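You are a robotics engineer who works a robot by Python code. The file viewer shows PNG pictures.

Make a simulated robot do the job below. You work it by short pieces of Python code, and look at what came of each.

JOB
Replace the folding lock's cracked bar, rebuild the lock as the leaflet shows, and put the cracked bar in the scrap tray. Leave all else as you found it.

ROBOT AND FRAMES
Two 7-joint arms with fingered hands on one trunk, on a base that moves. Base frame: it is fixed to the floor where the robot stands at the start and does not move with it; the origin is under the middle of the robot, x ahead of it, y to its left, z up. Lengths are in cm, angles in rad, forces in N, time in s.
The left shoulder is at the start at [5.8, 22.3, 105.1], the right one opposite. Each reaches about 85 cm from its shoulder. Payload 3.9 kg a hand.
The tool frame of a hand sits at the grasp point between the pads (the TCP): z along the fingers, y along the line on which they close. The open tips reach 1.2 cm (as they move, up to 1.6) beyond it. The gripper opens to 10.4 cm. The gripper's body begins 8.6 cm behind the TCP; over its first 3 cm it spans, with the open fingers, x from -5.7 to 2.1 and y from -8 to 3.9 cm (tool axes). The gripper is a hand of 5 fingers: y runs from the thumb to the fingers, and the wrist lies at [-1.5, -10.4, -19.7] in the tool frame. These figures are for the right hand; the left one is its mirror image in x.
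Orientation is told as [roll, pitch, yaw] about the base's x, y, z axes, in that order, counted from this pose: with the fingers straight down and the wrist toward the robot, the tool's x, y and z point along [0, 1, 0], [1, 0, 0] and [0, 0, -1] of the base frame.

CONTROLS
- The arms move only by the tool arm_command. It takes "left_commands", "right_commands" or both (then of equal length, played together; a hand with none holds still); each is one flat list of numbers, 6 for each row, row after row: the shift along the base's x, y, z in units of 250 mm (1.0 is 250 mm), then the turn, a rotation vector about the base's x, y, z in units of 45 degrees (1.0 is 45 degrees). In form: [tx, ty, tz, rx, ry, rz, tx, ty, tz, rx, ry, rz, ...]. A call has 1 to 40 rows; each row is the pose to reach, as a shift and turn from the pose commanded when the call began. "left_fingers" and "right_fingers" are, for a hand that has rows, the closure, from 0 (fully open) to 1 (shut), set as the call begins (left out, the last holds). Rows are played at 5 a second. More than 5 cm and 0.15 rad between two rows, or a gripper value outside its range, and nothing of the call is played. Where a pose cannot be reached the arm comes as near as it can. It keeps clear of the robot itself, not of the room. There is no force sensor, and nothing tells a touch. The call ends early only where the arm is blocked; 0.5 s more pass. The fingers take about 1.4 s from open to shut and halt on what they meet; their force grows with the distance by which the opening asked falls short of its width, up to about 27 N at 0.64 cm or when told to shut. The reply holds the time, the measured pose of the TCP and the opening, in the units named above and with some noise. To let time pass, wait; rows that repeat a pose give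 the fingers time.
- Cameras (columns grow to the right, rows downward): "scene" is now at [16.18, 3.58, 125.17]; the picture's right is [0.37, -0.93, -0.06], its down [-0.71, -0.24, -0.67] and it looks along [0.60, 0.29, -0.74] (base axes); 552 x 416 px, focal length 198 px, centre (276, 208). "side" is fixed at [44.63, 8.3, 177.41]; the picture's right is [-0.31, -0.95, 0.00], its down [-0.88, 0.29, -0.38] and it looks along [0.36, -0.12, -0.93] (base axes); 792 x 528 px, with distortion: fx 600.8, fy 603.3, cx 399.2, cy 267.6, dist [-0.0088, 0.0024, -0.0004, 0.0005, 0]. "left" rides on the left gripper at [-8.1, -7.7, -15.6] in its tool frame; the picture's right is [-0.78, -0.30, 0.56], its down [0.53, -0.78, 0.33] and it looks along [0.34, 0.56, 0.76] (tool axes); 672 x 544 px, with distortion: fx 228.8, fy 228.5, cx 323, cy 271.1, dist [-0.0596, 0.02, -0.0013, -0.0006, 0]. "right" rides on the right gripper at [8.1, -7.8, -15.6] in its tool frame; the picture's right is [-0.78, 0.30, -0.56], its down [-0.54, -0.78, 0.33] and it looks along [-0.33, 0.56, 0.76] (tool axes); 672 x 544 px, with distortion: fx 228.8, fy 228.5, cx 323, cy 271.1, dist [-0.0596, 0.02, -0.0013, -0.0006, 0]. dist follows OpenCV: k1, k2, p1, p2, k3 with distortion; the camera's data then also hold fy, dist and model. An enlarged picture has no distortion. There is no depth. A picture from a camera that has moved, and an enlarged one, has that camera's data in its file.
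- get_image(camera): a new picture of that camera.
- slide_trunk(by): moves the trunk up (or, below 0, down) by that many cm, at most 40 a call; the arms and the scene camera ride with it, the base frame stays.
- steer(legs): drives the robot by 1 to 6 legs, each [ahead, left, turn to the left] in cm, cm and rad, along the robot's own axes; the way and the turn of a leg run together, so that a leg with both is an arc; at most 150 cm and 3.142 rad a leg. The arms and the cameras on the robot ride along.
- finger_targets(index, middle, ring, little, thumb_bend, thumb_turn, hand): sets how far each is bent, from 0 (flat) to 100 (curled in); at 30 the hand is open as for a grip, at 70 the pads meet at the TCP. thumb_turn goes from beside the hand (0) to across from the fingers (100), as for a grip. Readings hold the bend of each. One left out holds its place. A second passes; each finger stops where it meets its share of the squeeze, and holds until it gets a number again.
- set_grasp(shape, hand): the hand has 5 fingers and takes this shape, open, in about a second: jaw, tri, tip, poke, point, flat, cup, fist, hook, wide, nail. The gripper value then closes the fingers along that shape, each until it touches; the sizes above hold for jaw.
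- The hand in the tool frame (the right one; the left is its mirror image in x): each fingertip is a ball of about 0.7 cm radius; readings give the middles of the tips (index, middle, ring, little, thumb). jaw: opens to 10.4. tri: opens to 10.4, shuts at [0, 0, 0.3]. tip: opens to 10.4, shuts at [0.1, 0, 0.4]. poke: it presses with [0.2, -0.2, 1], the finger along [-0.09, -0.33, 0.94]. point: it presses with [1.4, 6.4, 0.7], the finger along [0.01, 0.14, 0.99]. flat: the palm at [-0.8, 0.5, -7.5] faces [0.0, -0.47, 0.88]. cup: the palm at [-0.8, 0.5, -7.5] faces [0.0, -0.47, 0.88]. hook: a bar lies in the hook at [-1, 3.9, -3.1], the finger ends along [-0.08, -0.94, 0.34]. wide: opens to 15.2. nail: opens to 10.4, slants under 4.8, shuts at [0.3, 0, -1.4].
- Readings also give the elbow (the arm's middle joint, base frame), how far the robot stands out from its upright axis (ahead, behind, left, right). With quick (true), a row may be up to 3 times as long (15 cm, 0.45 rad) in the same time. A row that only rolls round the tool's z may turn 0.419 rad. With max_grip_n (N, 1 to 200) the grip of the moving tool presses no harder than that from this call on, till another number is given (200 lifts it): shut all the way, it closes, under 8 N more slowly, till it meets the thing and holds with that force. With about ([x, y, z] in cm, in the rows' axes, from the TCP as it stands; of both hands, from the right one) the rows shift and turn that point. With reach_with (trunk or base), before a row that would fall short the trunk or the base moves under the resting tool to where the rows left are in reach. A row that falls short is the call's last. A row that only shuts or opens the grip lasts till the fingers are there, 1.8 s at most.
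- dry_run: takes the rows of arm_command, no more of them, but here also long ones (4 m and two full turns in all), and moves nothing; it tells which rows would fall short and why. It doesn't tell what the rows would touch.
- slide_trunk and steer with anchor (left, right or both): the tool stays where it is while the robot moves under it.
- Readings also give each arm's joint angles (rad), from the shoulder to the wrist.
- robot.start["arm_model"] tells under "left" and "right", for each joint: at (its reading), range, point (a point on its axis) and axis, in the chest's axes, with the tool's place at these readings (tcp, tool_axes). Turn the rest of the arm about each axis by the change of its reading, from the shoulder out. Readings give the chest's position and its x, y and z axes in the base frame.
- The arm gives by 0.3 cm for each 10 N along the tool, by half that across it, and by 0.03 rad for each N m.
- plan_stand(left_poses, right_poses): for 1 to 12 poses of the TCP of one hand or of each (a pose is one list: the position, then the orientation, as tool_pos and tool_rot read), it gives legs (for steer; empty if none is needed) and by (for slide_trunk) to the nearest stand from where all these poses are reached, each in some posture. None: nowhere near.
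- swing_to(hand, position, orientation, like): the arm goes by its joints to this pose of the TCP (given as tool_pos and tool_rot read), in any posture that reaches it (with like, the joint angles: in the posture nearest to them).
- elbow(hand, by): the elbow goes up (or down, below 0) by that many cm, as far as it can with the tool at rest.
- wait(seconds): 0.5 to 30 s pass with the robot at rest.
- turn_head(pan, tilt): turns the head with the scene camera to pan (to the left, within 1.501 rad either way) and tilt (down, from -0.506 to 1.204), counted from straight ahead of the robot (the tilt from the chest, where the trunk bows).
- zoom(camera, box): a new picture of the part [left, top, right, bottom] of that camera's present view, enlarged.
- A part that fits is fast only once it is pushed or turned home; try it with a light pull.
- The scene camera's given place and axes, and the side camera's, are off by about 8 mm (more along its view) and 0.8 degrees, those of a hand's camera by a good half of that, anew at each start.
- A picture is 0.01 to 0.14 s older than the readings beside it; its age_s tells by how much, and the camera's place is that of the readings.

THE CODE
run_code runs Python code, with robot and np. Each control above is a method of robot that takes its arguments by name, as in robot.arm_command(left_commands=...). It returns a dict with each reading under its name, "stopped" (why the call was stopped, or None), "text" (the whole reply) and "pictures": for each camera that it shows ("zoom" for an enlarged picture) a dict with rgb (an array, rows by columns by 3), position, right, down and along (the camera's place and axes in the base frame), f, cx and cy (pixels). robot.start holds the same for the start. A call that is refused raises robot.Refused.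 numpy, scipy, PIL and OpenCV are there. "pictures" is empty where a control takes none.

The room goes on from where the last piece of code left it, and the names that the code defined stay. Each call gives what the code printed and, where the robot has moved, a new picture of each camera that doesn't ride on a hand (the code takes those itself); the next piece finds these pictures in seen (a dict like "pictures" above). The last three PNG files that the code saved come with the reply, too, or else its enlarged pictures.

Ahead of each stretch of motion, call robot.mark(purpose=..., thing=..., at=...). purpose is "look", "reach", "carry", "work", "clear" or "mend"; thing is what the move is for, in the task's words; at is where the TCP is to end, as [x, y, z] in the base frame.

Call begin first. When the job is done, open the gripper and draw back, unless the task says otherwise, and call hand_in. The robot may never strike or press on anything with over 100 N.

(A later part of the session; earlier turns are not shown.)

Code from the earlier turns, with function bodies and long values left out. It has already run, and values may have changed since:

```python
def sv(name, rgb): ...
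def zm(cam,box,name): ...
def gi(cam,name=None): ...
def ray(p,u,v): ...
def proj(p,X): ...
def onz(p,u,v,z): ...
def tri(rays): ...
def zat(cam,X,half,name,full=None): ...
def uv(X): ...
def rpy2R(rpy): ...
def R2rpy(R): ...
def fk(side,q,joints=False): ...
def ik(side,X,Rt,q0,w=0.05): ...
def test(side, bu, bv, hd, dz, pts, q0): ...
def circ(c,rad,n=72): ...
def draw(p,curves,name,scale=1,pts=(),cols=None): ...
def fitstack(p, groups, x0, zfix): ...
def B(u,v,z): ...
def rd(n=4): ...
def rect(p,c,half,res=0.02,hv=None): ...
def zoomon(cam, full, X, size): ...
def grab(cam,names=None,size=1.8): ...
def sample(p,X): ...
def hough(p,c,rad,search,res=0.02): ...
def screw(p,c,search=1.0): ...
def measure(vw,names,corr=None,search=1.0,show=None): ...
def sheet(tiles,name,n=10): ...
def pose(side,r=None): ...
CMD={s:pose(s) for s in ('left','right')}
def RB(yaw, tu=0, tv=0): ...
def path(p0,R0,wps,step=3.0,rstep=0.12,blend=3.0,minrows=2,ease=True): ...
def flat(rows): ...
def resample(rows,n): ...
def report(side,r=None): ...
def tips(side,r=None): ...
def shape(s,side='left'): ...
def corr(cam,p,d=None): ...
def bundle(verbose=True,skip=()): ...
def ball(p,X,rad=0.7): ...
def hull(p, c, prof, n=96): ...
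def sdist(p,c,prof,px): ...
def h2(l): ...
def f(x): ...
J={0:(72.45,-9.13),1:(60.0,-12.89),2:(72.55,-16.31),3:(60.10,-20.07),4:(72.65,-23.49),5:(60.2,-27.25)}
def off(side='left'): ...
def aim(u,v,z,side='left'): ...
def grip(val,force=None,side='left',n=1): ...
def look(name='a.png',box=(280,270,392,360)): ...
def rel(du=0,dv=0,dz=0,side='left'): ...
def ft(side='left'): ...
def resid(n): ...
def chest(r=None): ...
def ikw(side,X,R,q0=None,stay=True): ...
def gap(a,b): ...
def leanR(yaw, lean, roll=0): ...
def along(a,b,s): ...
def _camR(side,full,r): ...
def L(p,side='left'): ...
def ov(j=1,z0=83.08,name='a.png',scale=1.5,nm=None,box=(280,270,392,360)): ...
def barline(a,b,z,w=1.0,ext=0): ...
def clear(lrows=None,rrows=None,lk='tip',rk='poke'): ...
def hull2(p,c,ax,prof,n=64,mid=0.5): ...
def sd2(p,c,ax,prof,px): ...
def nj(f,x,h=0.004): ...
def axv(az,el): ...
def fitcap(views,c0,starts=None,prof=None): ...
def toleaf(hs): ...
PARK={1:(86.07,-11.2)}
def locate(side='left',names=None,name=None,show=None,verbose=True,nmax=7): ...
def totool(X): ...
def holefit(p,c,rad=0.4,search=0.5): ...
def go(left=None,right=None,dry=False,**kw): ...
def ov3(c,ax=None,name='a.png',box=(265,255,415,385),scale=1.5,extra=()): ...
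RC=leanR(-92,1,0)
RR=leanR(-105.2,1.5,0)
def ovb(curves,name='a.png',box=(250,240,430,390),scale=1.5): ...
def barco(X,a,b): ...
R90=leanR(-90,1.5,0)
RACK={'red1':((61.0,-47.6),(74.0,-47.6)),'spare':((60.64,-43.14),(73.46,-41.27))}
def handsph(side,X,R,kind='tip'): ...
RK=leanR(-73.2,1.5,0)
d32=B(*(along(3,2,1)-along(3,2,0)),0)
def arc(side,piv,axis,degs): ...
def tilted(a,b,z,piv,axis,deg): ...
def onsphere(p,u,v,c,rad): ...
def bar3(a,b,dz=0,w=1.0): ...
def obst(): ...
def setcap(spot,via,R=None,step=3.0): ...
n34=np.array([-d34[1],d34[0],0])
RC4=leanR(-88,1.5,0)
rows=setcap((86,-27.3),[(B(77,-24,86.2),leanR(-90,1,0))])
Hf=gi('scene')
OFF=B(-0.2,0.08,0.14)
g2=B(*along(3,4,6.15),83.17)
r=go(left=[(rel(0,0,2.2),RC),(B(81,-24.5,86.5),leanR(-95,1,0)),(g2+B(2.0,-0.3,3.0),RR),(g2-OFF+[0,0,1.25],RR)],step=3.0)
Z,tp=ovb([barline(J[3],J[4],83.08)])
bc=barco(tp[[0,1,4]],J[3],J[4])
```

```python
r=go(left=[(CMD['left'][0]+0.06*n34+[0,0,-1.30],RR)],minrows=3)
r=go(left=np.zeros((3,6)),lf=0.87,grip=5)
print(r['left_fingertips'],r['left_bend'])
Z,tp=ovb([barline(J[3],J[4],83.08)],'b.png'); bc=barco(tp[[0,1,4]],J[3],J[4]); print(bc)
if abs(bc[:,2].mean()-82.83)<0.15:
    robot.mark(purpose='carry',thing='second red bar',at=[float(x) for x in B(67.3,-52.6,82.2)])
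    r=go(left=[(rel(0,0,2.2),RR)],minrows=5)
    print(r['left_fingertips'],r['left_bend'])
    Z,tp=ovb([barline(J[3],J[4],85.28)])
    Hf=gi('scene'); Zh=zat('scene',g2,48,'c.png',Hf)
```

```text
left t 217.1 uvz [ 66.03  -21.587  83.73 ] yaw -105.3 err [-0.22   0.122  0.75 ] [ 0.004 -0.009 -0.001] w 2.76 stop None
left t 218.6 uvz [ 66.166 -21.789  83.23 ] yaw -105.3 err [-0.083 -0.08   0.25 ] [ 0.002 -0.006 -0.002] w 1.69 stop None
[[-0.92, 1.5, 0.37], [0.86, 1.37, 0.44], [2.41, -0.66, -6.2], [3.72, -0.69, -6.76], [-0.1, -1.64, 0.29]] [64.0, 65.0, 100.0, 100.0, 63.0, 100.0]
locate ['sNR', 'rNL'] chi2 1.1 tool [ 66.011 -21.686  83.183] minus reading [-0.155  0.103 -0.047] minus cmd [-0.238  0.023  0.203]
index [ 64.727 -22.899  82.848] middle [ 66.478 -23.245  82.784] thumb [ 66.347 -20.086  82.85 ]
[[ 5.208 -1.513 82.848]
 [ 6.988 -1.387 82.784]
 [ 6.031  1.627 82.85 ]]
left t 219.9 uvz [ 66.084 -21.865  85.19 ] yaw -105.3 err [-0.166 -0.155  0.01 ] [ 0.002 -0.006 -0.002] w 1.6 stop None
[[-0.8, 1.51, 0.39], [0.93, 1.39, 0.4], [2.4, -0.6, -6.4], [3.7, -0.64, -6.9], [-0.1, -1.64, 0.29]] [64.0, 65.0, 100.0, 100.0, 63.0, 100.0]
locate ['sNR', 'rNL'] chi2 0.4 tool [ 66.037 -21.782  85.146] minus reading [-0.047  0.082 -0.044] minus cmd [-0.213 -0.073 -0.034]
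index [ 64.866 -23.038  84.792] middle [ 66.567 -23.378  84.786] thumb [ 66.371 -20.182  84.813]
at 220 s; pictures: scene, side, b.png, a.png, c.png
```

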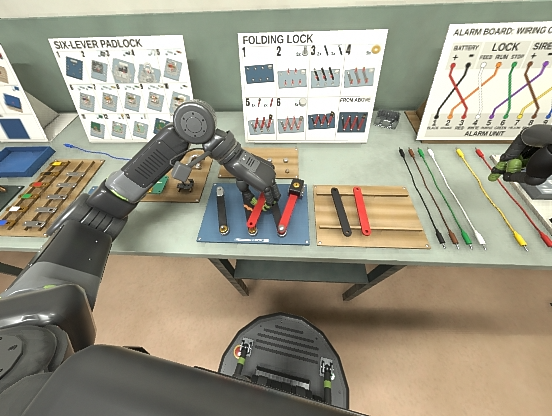

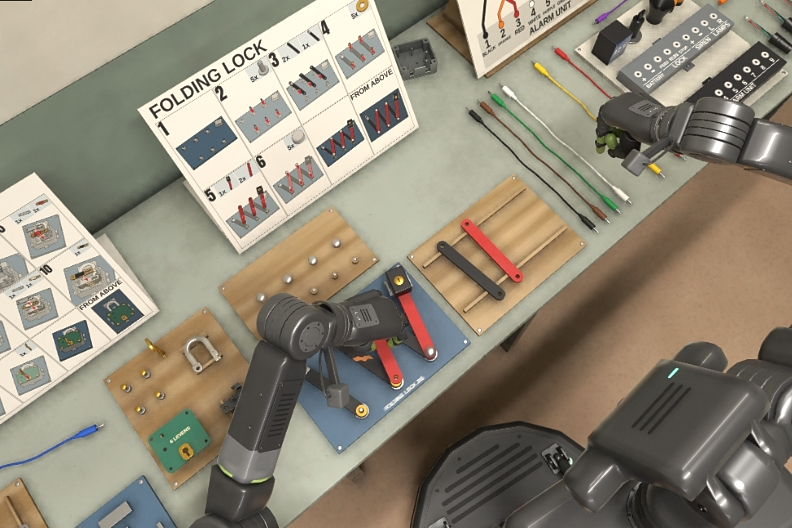

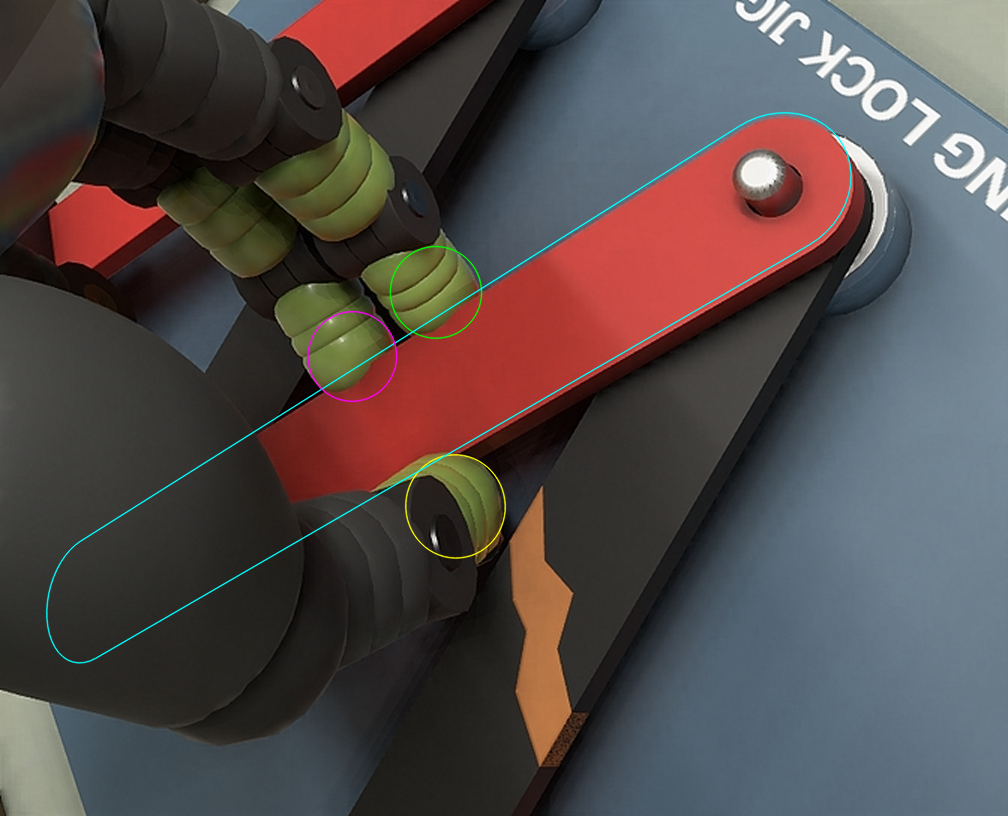

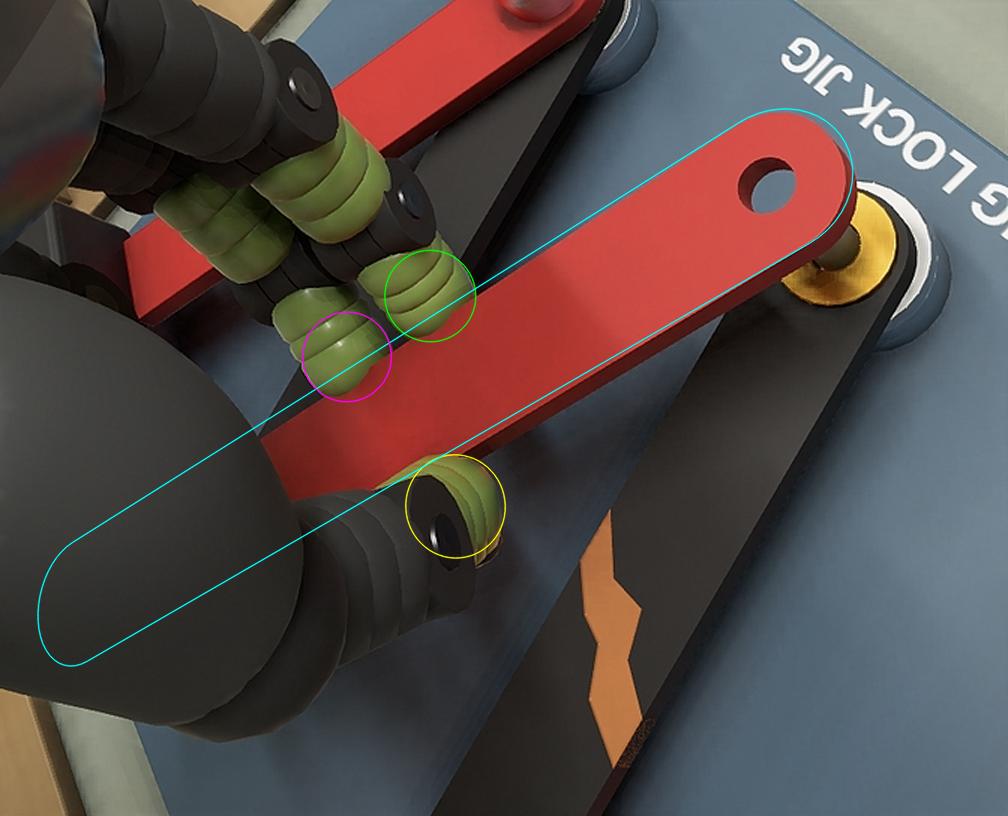

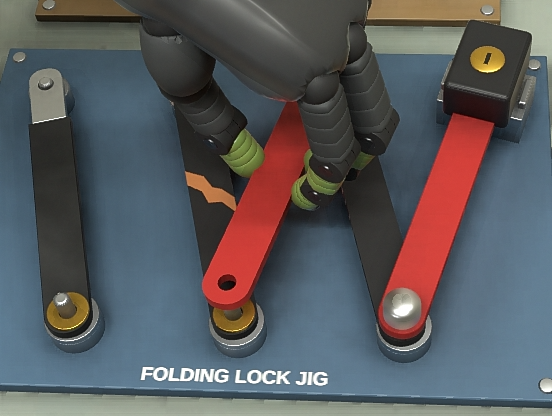

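```python
for vc in (-52.8,-57.5):
  for al in (-15,0,15):
    out=[]
    for psi in (al-45,al-135):
        for sg in (-1,1):
            X=B(67.6+sg*6.5*np.cos(np.radians(al)),vc+sg*6.5*np.sin(np.radians(al)),81.5)
            q,e,mg,_=ikw('left',X,leanR(psi,0,0)); out.append('psi %d %s e%.1f m%.2f'%(psi,'near' if sg<0 else 'far',e,mg))
    print(vc,al,out)
for j in (2,3):
    print(j,[(psi,)+tuple(np.round(ikw('left',B(*J[j],82.8),leanR(psi,0,0))[1:3],2)) for psi in (-60,-75,-90,-120)])
```

```text
-52.8 -15 ['psi -60 near e0.0 m0.46', 'psi -60 far e0.0 m0.35', 'psi -150 near e0.0 m0.25', 'psi -150 far e4.2 m0.00']
-52.8 0 ['psi -45 near e0.0 m0.35', 'psi -45 far e0.0 m0.37', 'psi -135 near e0.0 m0.28', 'psi -135 far e1.3 m0.00']
-52.8 15 ['psi -30 near e0.0 m0.22', 'psi -30 far e0.0 m0.37', 'psi -120 near e0.0 m0.30', 'psi -120 far e0.0 m0.23']
-57.5 -15 ['psi -60 near e0.0 m0.32', 'psi -60 far e0.0 m0.18', 'psi -150 near e0.0 m0.06', 'psi -150 far e6.9 m0.00']
-57.5 0 ['psi -45 near e0.0 m0.21', 'psi -45 far e0.0 m0.21', 'psi -135 near e0.0 m0.11', 'psi -135 far e3.9 m0.00']
-57.5 15 ['psi -30 near e0.0 m0.09', 'psi -30 far e0.0 m0.22', 'psi -120 near e0.0 m0.14', 'psi -120 far e0.6 m0.00']
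2 [(-60, np.float64(0.0), np.float64(0.5)), (-75, np.float64(0.0), np.float64(0.61)), (-90, np.float64(0.0), np.float64(0.72)), (-120, np.float64(0.0), np.float64(0.55))]
3 [(-60, np.float64(0.01), np.float64(0.05)), (-75, np.float64(0.0), np.float64(0.14)), (-90, np.float64(0.0), np.float64(0.24)), (-120, np.float64(0.0), np.float64(0.43))]
at 220 s; pictures: none, as the robot has not moved
```

```python
OFFK=B(-0.34,-0.06,0.05)
def setbar(cu,cv,via,R=R90,z=82.1,step=3.0):
    tg=B(cu,cv,z)-OFFK
    rows=path(*CMD['left'],via+[(tg+[0,0,3.0],R),(tg+[0,0,0.6],R)],step=step)
    last=rows[-1].copy(); a=last.copy(); a[2]-=0.35; b=last.copy(); b[2]-=0.6
    return np.vstack([rows,a,b])
rows=setbar(67.2,-52.5,[(rel(0,-0.5,2.9),RR),(B(66.5,-30,88.4),leanR(-100,1.5,0)),(B(67.2,-45,87.5),leanR(-91,1.5,0))])
print(clear(rows,None,'tri')[-4:])
r=go(left=rows)
print(r['left_fingertips'],r['left_bend'])
Z,tp=ovb([barline((61.1,-52.5),(74.1,-52.5),82.05)],'b.png')
```

```text
[11.8, 12.2, 12.4, 12.5]
left t 223.4 uvz [ 67.375 -52.599  82.19 ] yaw -89.9 err [-0.165 -0.159  0.14 ] [0.006 0.    0.002] w 1.62 stop None
[[-0.8, 1.51, 0.39], [0.93, 1.39, 0.4], [2.4, -0.6, -6.4], [3.7, -0.64, -6.9], [-0.1, -1.64, 0.29]] [64.0, 65.0, 100.0, 100.0, 63.0, 100.0]
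locate ['rNR'] chi2 1.6 tool [ 67.308 -52.444  82.034] minus reading [-0.067  0.155 -0.156] minus cmd [-0.232 -0.004 -0.016]
index [ 66.511 -53.962  81.673] middle [ 68.241 -53.84   81.667] thumb [ 67.207 -50.81   81.71 ]
at 223 s; pictures: scene, side, b.png
```

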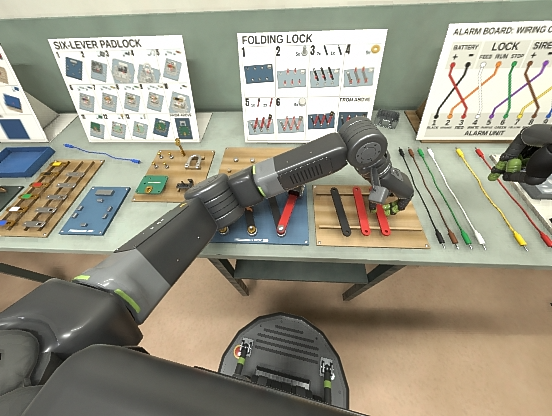

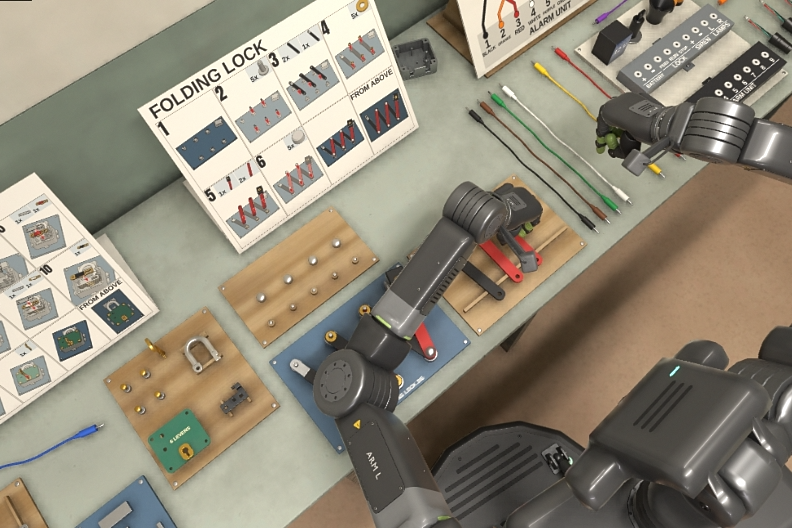

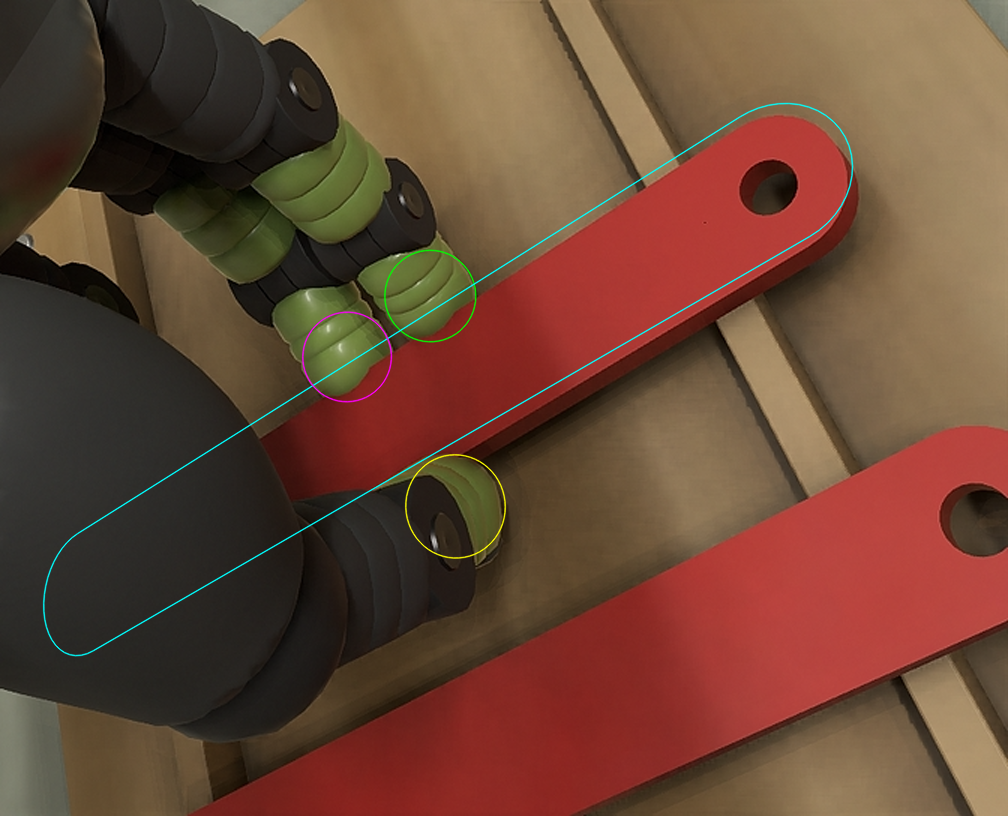

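```python
RACK['red2']=((61.1,-52.38),(74.1,-52.38))
robot.mark(purpose='clear',thing='second red bar',at=[float(x) for x in rel(0,0,3)])
r=go(left=np.zeros((1,6)),lf=0.74)
OFF=B(-0.22,0.05,0.16)
gk=B(*along(3,2,6.5),82.08+0.36)
robot.mark(purpose='reach',thing='cracked bar',at=[float(x) for x in gk])
r=go(left=[(rel(0,0,3.5),R90),(B(67.2,-42,88.0),leanR(-87,1.5,0)),(B(66.6,-26,88.0),leanR(-77,1.5,0)),(gk-OFF+[0,0,3.5],RK),(gk-OFF+[0,0,1.3],RK)],step=3.2)
print(r['left_fingertips'],r['left_bend'])
Z,tp=ovb([barline(J[3],J[2],82.38)]); bc=barco(tp[[0,1,4]],J[3],J[2]); print(bc)
Hf=gi('scene'); Zh=zat('scene',B(66.3,-19,82.5),50,'c.png',Hf)
```

```text
left t 224.9 uvz [ 67.349 -52.61   82.16 ] yaw -90.0 err [-0.191 -0.17   0.11 ] [0.006 0.    0.   ] w 2.7 stop None
left t 228.4 uvz [ 66.372 -18.408  83.55 ] yaw -73.3 err [-0.171 -0.167 -0.03 ] [ 0.006 -0.007 -0.001] w 2.71 stop None
[[-0.8, 1.98, 0.44], [0.91, 1.97, 0.4], [2.51, -0.73, -5.59], [3.53, -0.91, -6.11], [0.02, -2.08, 0.33]] [60.0, 60.0, 95.0, 96.0, 59.0, 100.0]
locate ['sNL', 'sFL', 'sNR', 'rNL', 'bNL'] chi2 3.5 tool [ 66.405 -18.213  83.55 ] minus reading [ 0.033  0.195 -0.   ] minus cmd [-0.138  0.028 -0.03 ]
index [ 66.218 -20.349  83.155] middle [ 67.851 -19.844  83.209] thumb [ 65.828 -16.224  83.166]
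[[ 5.776 -2.036 83.155]
 [ 7.485 -2.025 83.209]
 [ 6.595  2.026 83.166]]
at 228 s; pictures: scene, side, a.png, c.png
```

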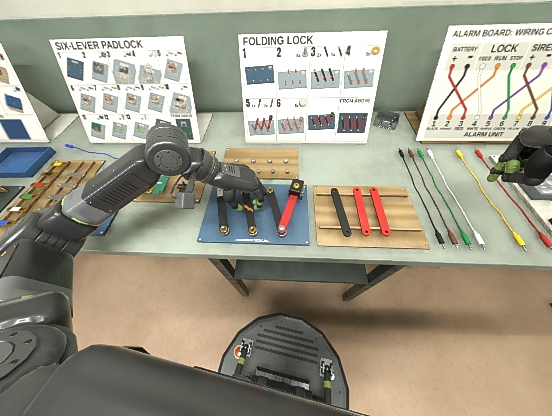

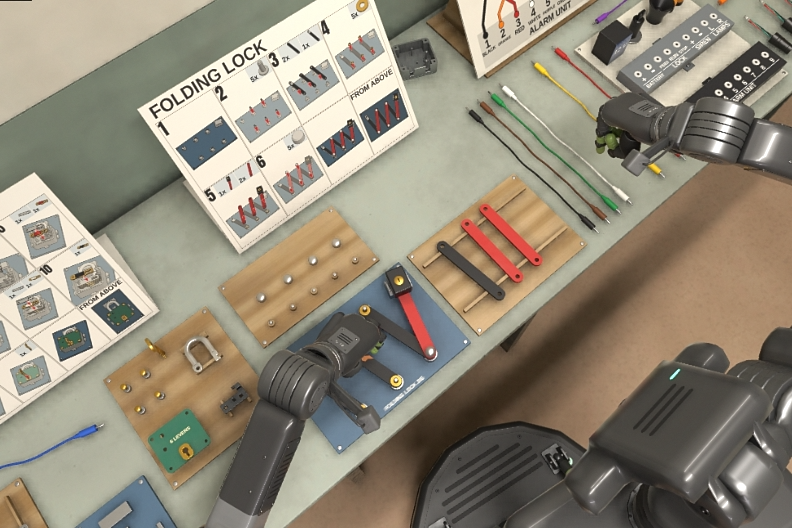

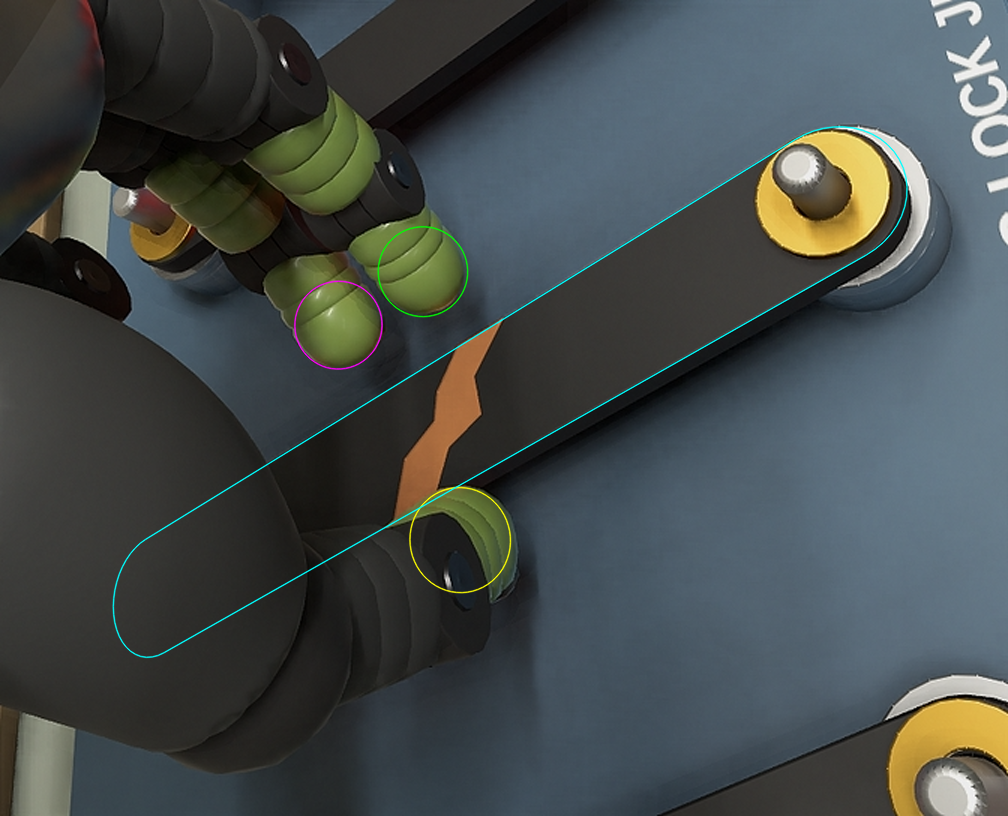

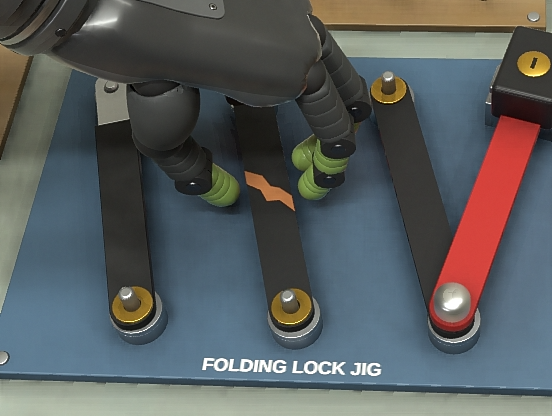

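```python
r=go(left=[(CMD['left'][0]-0.1*d32+[0,0,-1.15],RK)],minrows=3)
Xt,Rt=locate(); dz=82.08+0.37-Xt[2]; print('dz',dz)
r=go(left=[(rel(0,0,dz if abs(dz)>0.06 else 0),RK)],lf=0.87,grip=5,minrows=3)
print(r['left_fingertips'],r['left_bend'])
Z,tp=ovb([barline(J[3],J[2],82.38)],'b.png'); bc=barco(tp[[0,1,4]],J[3],J[2]); print(bc)
if abs(bc[:,2].mean()-82.1)<0.15:
    robot.mark(purpose='carry',thing='cracked bar with its two washers',at=[float(x) for x in B(67.6,-57.5,82.2)])
    r=go(left=[(rel(0,0,1.0),RK)],minrows=4)
    print(r['left_fingertips'],r['left_bend'])
    Z,tp=ovb([barline(J[3],J[2],83.35),circ(B(*J[3],83.63),0.25)])
    Hf=gi('scene'); Zh=zat('scene',B(66.3,-18.2,82.8),38,'c.png',Hf); p=corr('scene',Zh)
    draw(p,[circ(B(*J[3],83.63),0.25),circ(B(*J[2],83.63),0.25)],'c.png',1.5)
```

```text
left t 229.4 uvz [ 66.206 -18.366  82.52 ] yaw -73.3 err [-0.241 -0.096  0.09 ] [ 0.006 -0.007 -0.001] w 2.71 stop None
dropped rFL
locate ['sNR', 'sFL', 'rNL', 'bNL'] chi2 1.9 tool [ 66.186 -18.261  82.455] minus reading [-0.02   0.105 -0.065] minus cmd [-0.261  0.008  0.025]
dz -0.004620351222499153
left t 230.9 uvz [ 66.224 -18.373  82.55 ] yaw -73.3 err [-0.222 -0.103  0.12 ] [ 0.006 -0.007 -0.001] w 1.73 stop None
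[[-0.83, 1.48, 0.43], [0.87, 1.48, 0.47], [2.42, -0.64, -6.19], [3.57, -0.8, -6.76], [-0.01, -1.68, 0.28]] [64.0, 64.0, 100.0, 100.0, 63.0, 100.0]
dropped rFL
locate ['sNR', 'sFL', 'rNL', 'bNL'] chi2 2.4 tool [ 66.199 -18.26   82.489] minus reading [-0.025  0.113 -0.061] minus cmd [-0.248  0.01   0.059]
index [ 65.84  -19.926  82.091] middle [ 67.467 -19.435  82.066] thumb [ 65.708 -16.662  82.164]
[[ 5.536 -1.522 82.091]
 [ 7.236 -1.522 82.066]
 [ 6.354  1.641 82.164]]
left t 232.1 uvz [ 66.237 -18.367  83.55 ] yaw -73.3 err [-0.209 -0.098  0.12 ] [ 0.006 -0.007 -0.001] w 1.8 stop None
[[-0.83, 1.48, 0.43], [0.87, 1.48, 0.47], [2.43, -0.52, -6.48], [3.74, -0.53, -6.88], [-0.07, -1.72, 0.32]] [64.0, 64.0, 100.0, 100.0, 62.0, 100.0]
dropped rFL
locate ['sNL', 'sNR', 'sFL', 'rNL', 'bNL'] chi2 4.6 tool [ 66.183 -18.199  83.534] minus reading [-0.054  0.168 -0.016] minus cmd [-0.264  0.071  0.104]
index [ 65.824 -19.865  83.135] middle [ 67.451 -19.374  83.11 ] thumb [ 65.624 -16.58   83.168]
at 232 s; pictures: scene, side, b.png, a.png, c.png
```

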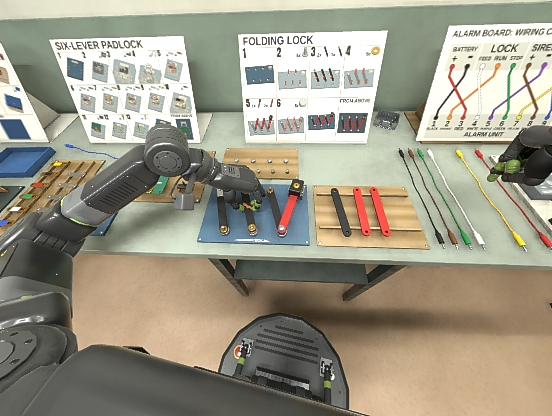

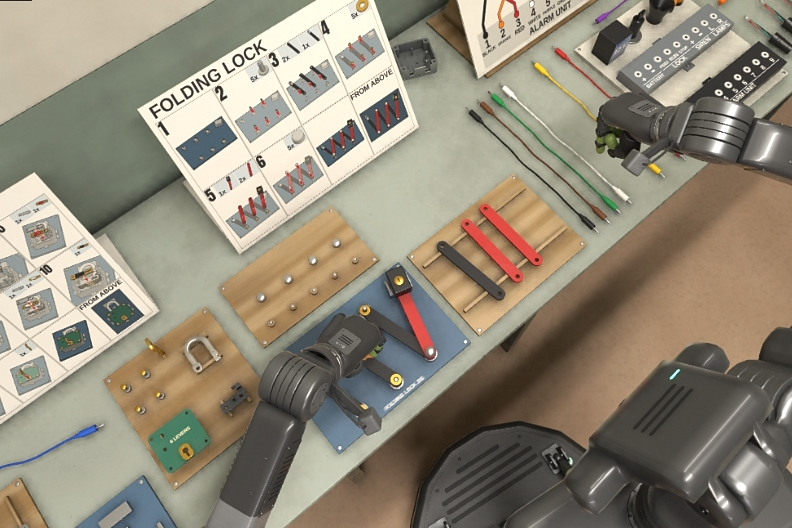

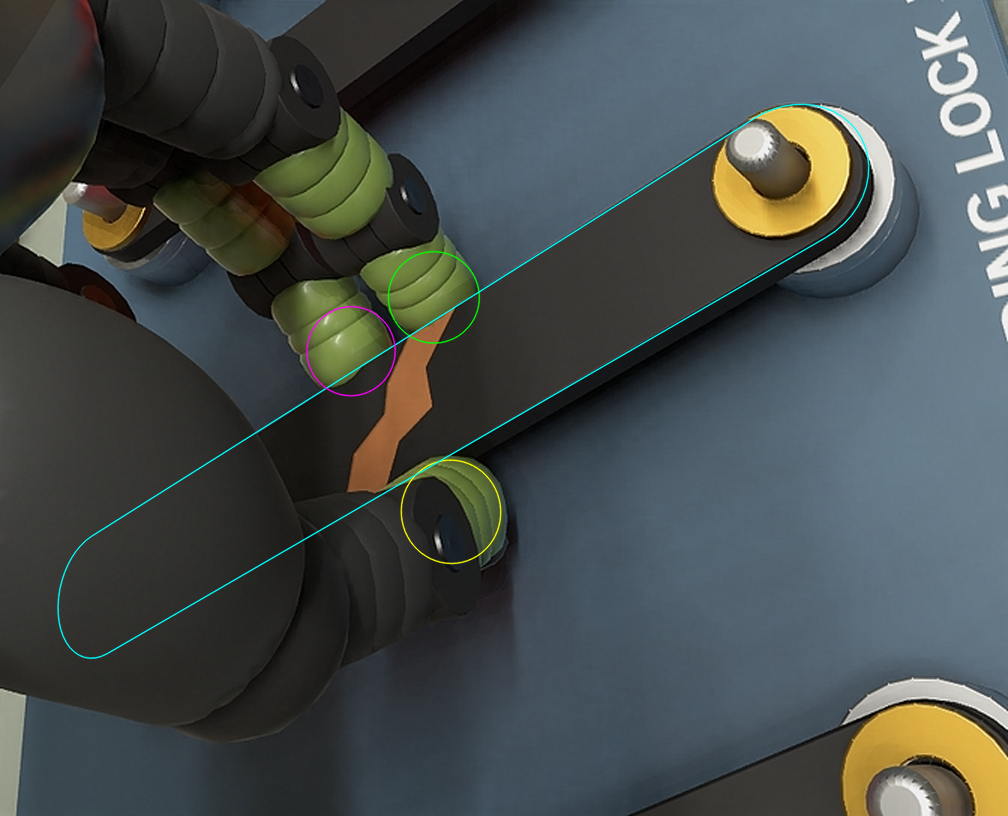

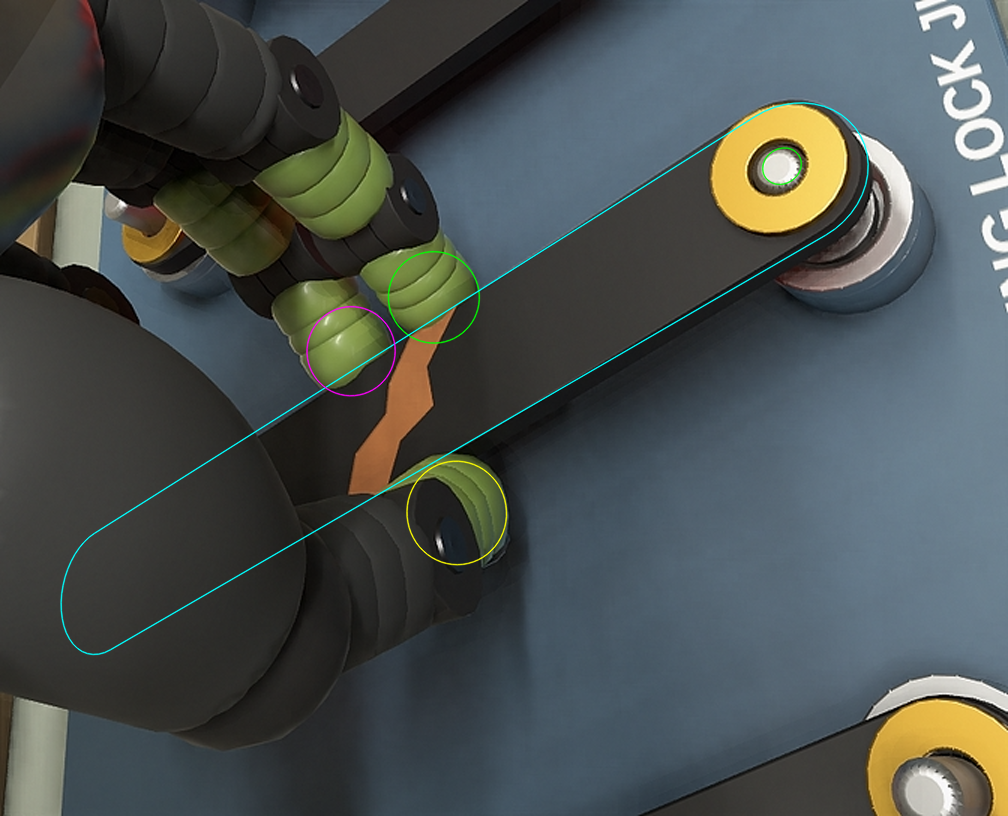

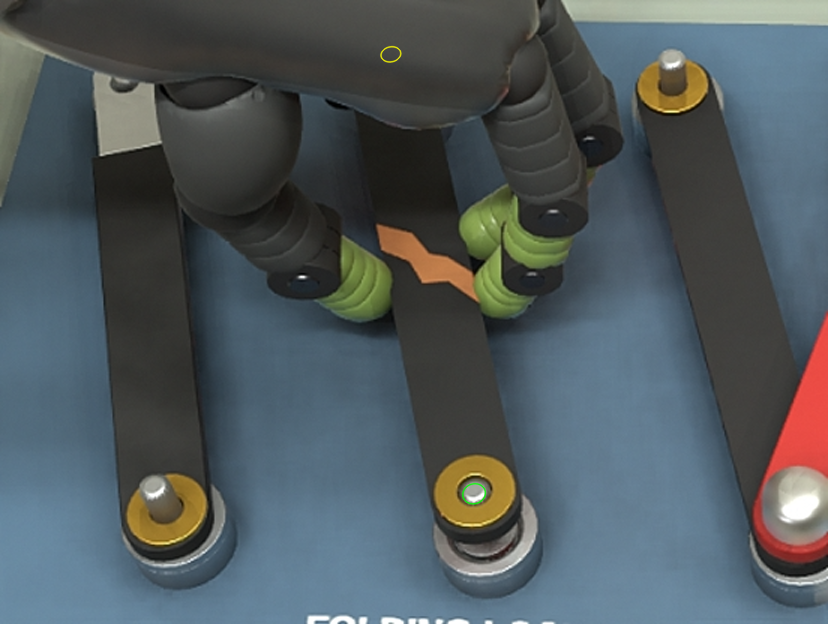

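```python
Rf=gi('right'); sv('a.png',Rf['rgb']); print(proj(Rf,B(*J[2],83)), uv(Rf['position']))
Zr=zoomon('right',Rf,B(*J[2],83),4)
if Zr: sv('b.png',Zr['rgb'])
```

```text
[[-19479.251  -6715.38 ]] [ 58.513 -58.302 111.07 ]
at 232 s; pictures: a.png
```

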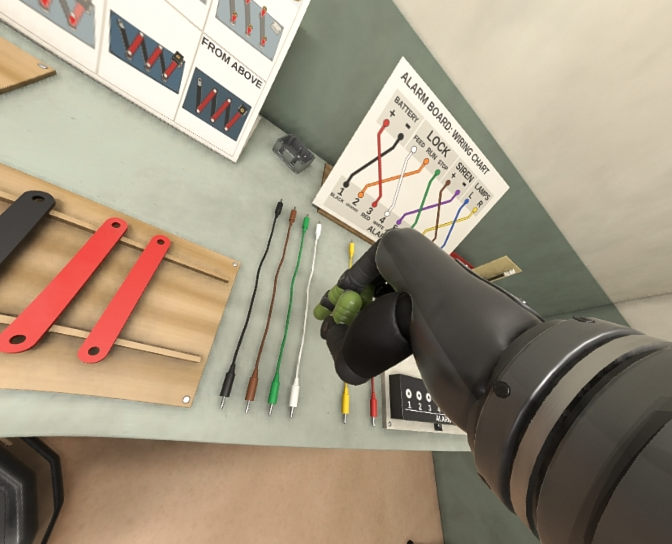

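```python
r=go(left=[(rel(0,0,1.0),RK),(rel(0,0,4.2),RK)],step=0.8,ease=False)
print(r['left_fingertips'],r['left_bend'])
Z,tp=ovb([barline(J[3],J[2],87.55),circ(B(*J[3],83.63),0.25)],box=(240,230,450,400))
Hf=gi('scene'); Zh=zat('scene',B(66.3,-18.2,84.5),48,'c.png',Hf); p=corr('scene',Zh)
draw(p,[circ(B(*J[3],83.63),0.25),circ(B(*J[2],83.63),0.25)],'c.png',1.5)
zm('right',[255,120,335,185],'b.png')
```

```text
left t 233.6 uvz [ 66.294 -18.303  87.7  ] yaw -73.3 err [-0.153 -0.034  0.07 ] [ 0.006 -0.007 -0.001] w 1.8 stop None
[[-0.83, 1.48, 0.43], [0.87, 1.48, 0.47], [2.43, -0.52, -6.48], [3.74, -0.53, -6.88], [-0.07, -1.72, 0.32]] [64.0, 64.0, 100.0, 100.0, 62.0, 100.0]
dropped sFR
locate ['sNL', 'sFL', 'sNR', 'rNL', 'bNL'] chi2 3.4 tool [ 66.289 -18.139  87.698] minus reading [-0.005  0.164 -0.002] minus cmd [-0.157  0.131  0.068]
index [ 65.93  -19.806  87.302] middle [ 67.557 -19.315  87.276] thumb [ 65.73  -16.521  87.329]
at 234 s; pictures: scene, side, a.png, c.png, b.png
```

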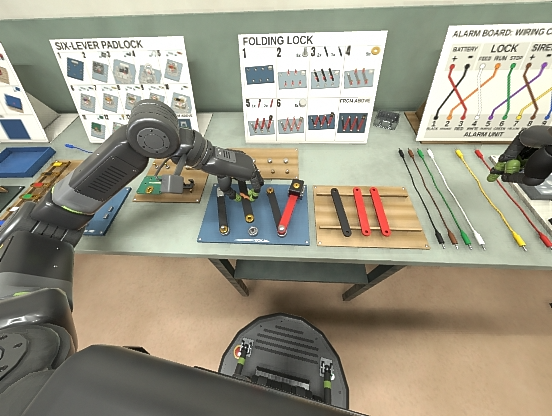

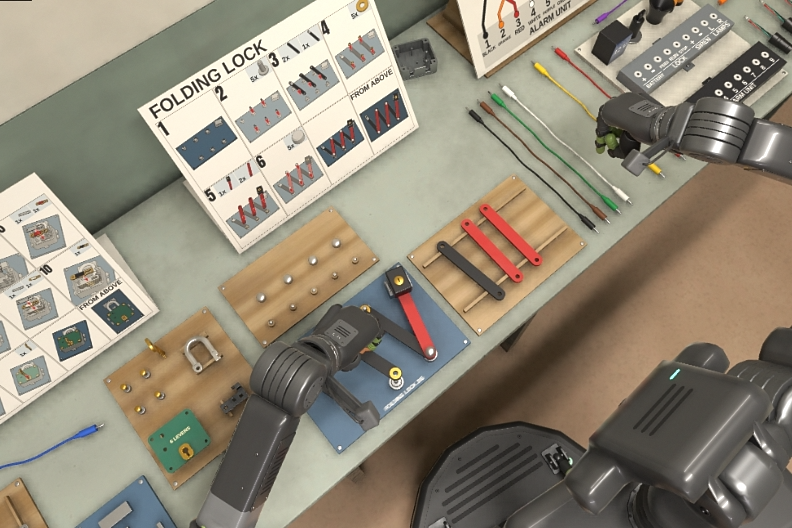

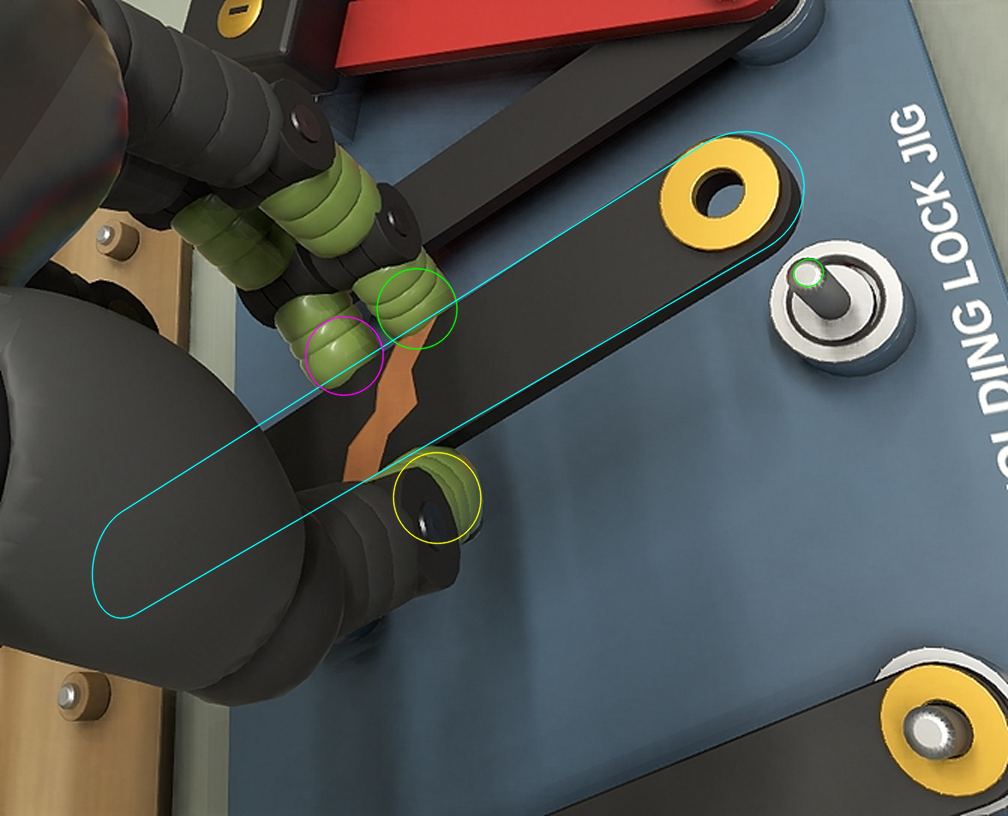

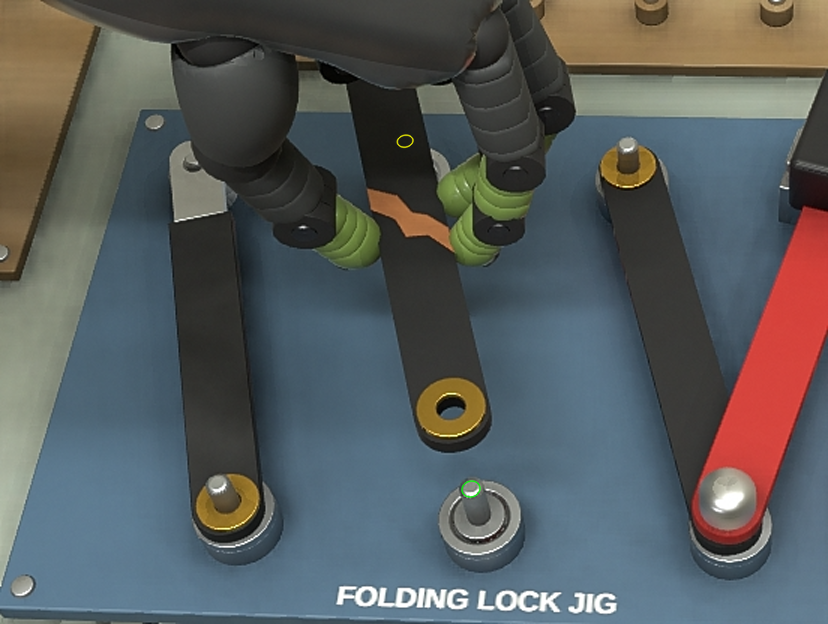

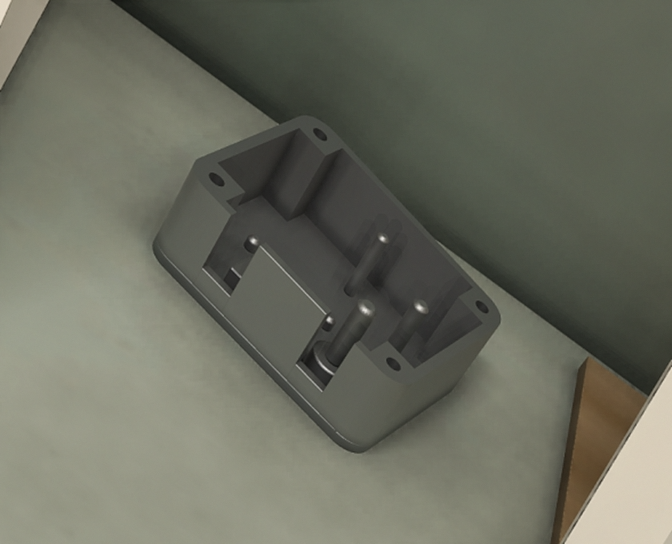

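```python
rows=setbar(67.5,-57.5,[(B(66.6,-26,88.0),leanR(-77,1.5,0)),(B(67.5,-48,87.5),leanR(-88,1.5,0))],z=82.13,step=2.4)
cl=clear(rows,None,'tri'); print(len(rows),cl[-8:])
if min(cl)>2:
    r=go(left=rows)
    print(r['left_fingertips'],r['left_bend'])
    Z,tp=ovb([barline((61.1,-57.5),(74.1,-57.5),82.05)],'b.png')
    Hf=gi('scene'); Zh=zat('scene',B(66.3,-18.2,83),48,'c.png',Hf)
    Rf=gi('right'); zoomR=zoomon('right',Rf,B(67.6,-57.5,82),9); sv('a.png',zoomR['rgb'] if zoomR else Rf['rgb'])
```

```text
22 [12.3, 10.4, 8.7, 7.4, 7.6, 8.0, 8.2, 8.3]
left t 238.5 uvz [ 67.684 -57.516  82.16 ] yaw -90.3 err [-0.156 -0.076  0.08 ] [ 0.004 -0.004 -0.005] w 1.86 stop None
[[-0.83, 1.5, 0.39], [0.75, 1.4, 0.3], [2.43, -0.52, -6.48], [3.74, -0.53, -6.88], [-0.07, -1.72, 0.32]] [64.0, 65.0, 100.0, 100.0, 62.0, 100.0]
locate ['rNR'] chi2 0.0 tool [ 67.597 -57.524  82.041] minus reading [-0.087 -0.008 -0.119] minus cmd [-0.243 -0.084 -0.039]
index [ 66.761 -59.029  81.684] middle [ 68.341 -58.934  81.778] thumb [ 67.536 -55.812  81.679]
at 238 s; pictures: scene, side, b.png, c.png, a.png
```

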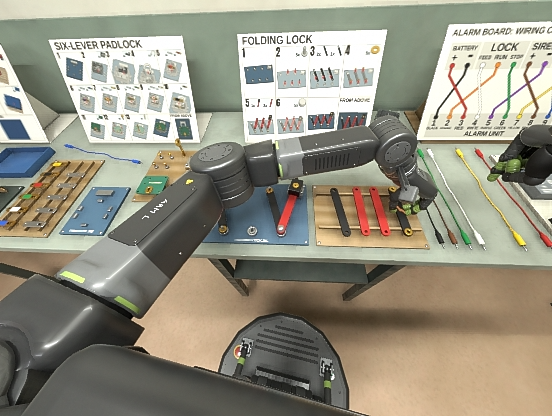

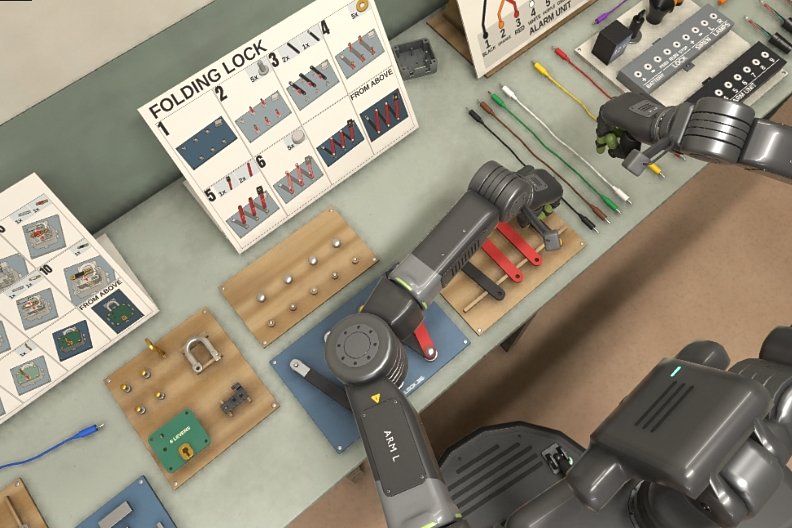

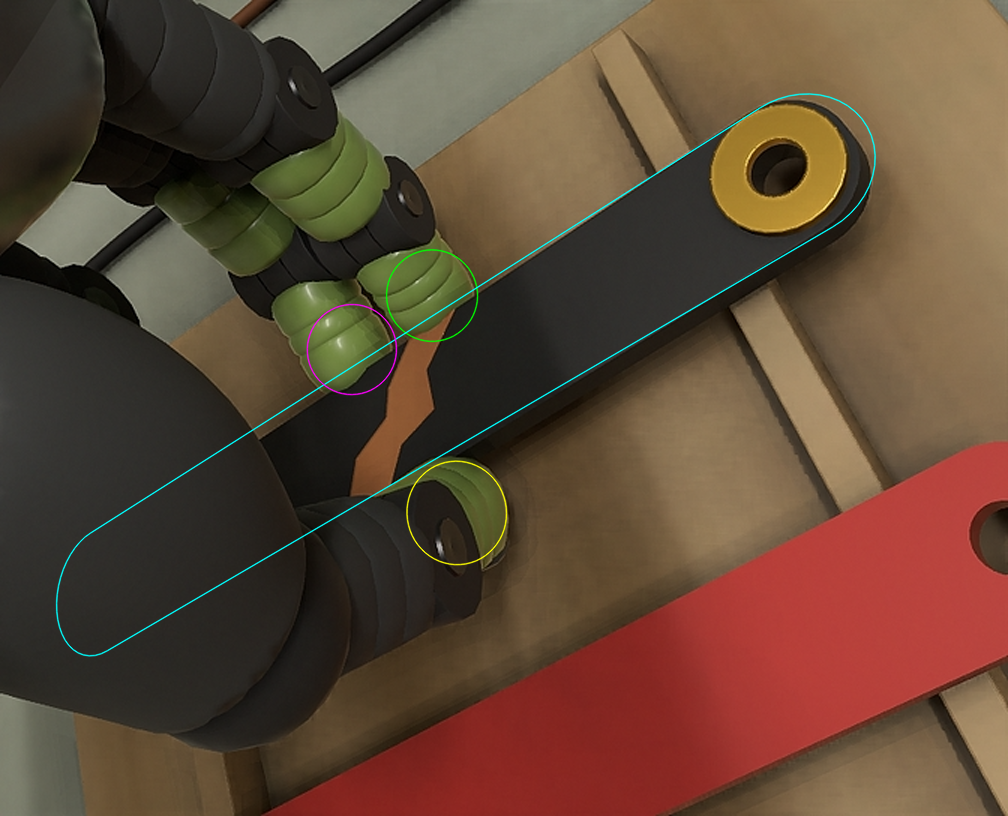

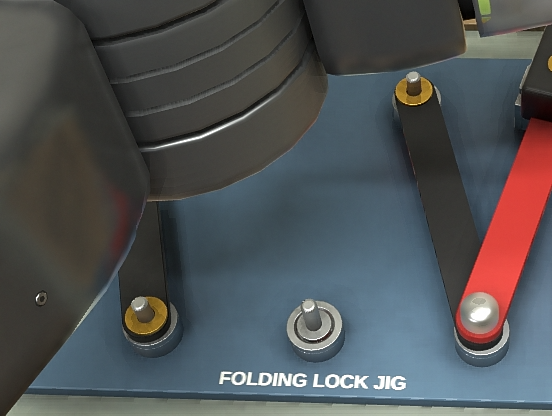

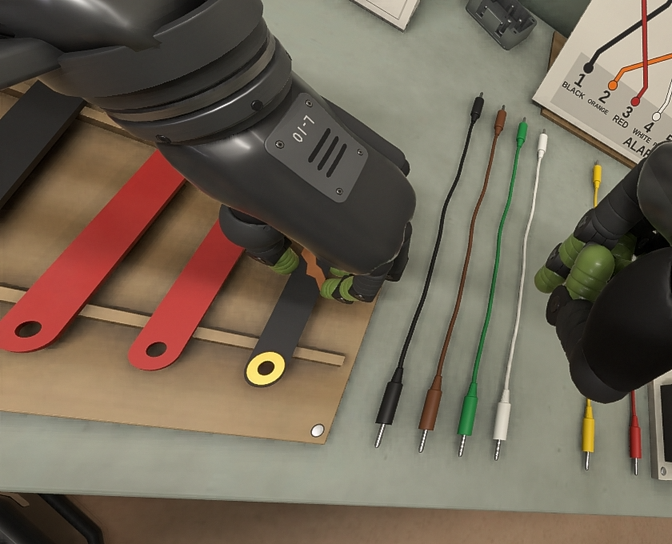

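```python
RACK['cracked']=((61.22,-57.45),(74.22,-57.5))
robot.mark(purpose='clear',thing='cracked bar',at=[float(x) for x in rel(0,0,3)])
r=go(left=np.zeros((1,6)),lf=0.74)
RS=leanR(-81.7,1.5,0); OFFK=B(-0.28,-0.06,0.03)
gs=B(67.05,-42.2,81.76+0.36)
robot.mark(purpose='reach',thing='spare black bar',at=[float(x) for x in gs])
r=go(left=[(rel(0,0,3.3),R90),(gs-OFFK+[0,0,3.3],RS),(gs-OFFK+[0,0,1.3],RS)],step=2.8,blend=1.6)
print(r['left_fingertips'],r['left_bend'])
Z,tp=ovb([barline(*RACK['spare'],82.05)]); bc=barco(tp[[0,1,4]],*RACK['spare']); print(bc)
Hf=gi('scene'); Zh=zat('scene',B(66.3,-18.2,83),48,'c.png',Hf)
Rf=gi('right'); zoomR=zoomon('right',Rf,B(67.6,-57.5,82),7); sv('b.png',zoomR['rgb'] if zoomR else Rf['rgb'])
```

```text
left t 239.8 uvz [ 67.706 -57.514  82.2  ] yaw -90.2 err [-0.134 -0.074  0.12 ] [ 0.004 -0.004 -0.003] w 2.78 stop None
left t 242.0 uvz [ 67.084 -42.225  83.41 ] yaw -81.9 err [-0.246 -0.085  0.02 ] [ 0.003 -0.007 -0.003] w 2.84 stop None
[[-0.78, 2.07, 0.42], [0.81, 1.96, 0.38], [2.51, -0.76, -5.52], [3.57, -0.8, -6.14], [0.02, -2.13, 0.28]] [60.0, 60.0, 95.0, 96.0, 59.0, 100.0]
locate ['sNR', 'rNL', 'rFL', 'rNR', 'rFR'] chi2 3.9 tool [ 66.992 -42.052  83.397] minus reading [-0.092  0.173 -0.013] minus cmd [-0.338  0.088  0.007]
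index [ 66.522 -44.223  83.029] middle [ 68.079 -43.885  83.079] thumb [ 66.71  -39.949  83.057]
[[ 5.664 -1.921 83.029]
 [ 7.254 -1.811 83.079]
 [ 6.467  2.281 83.057]]
at 242 s; pictures: scene, side, a.png, c.png, b.png
```

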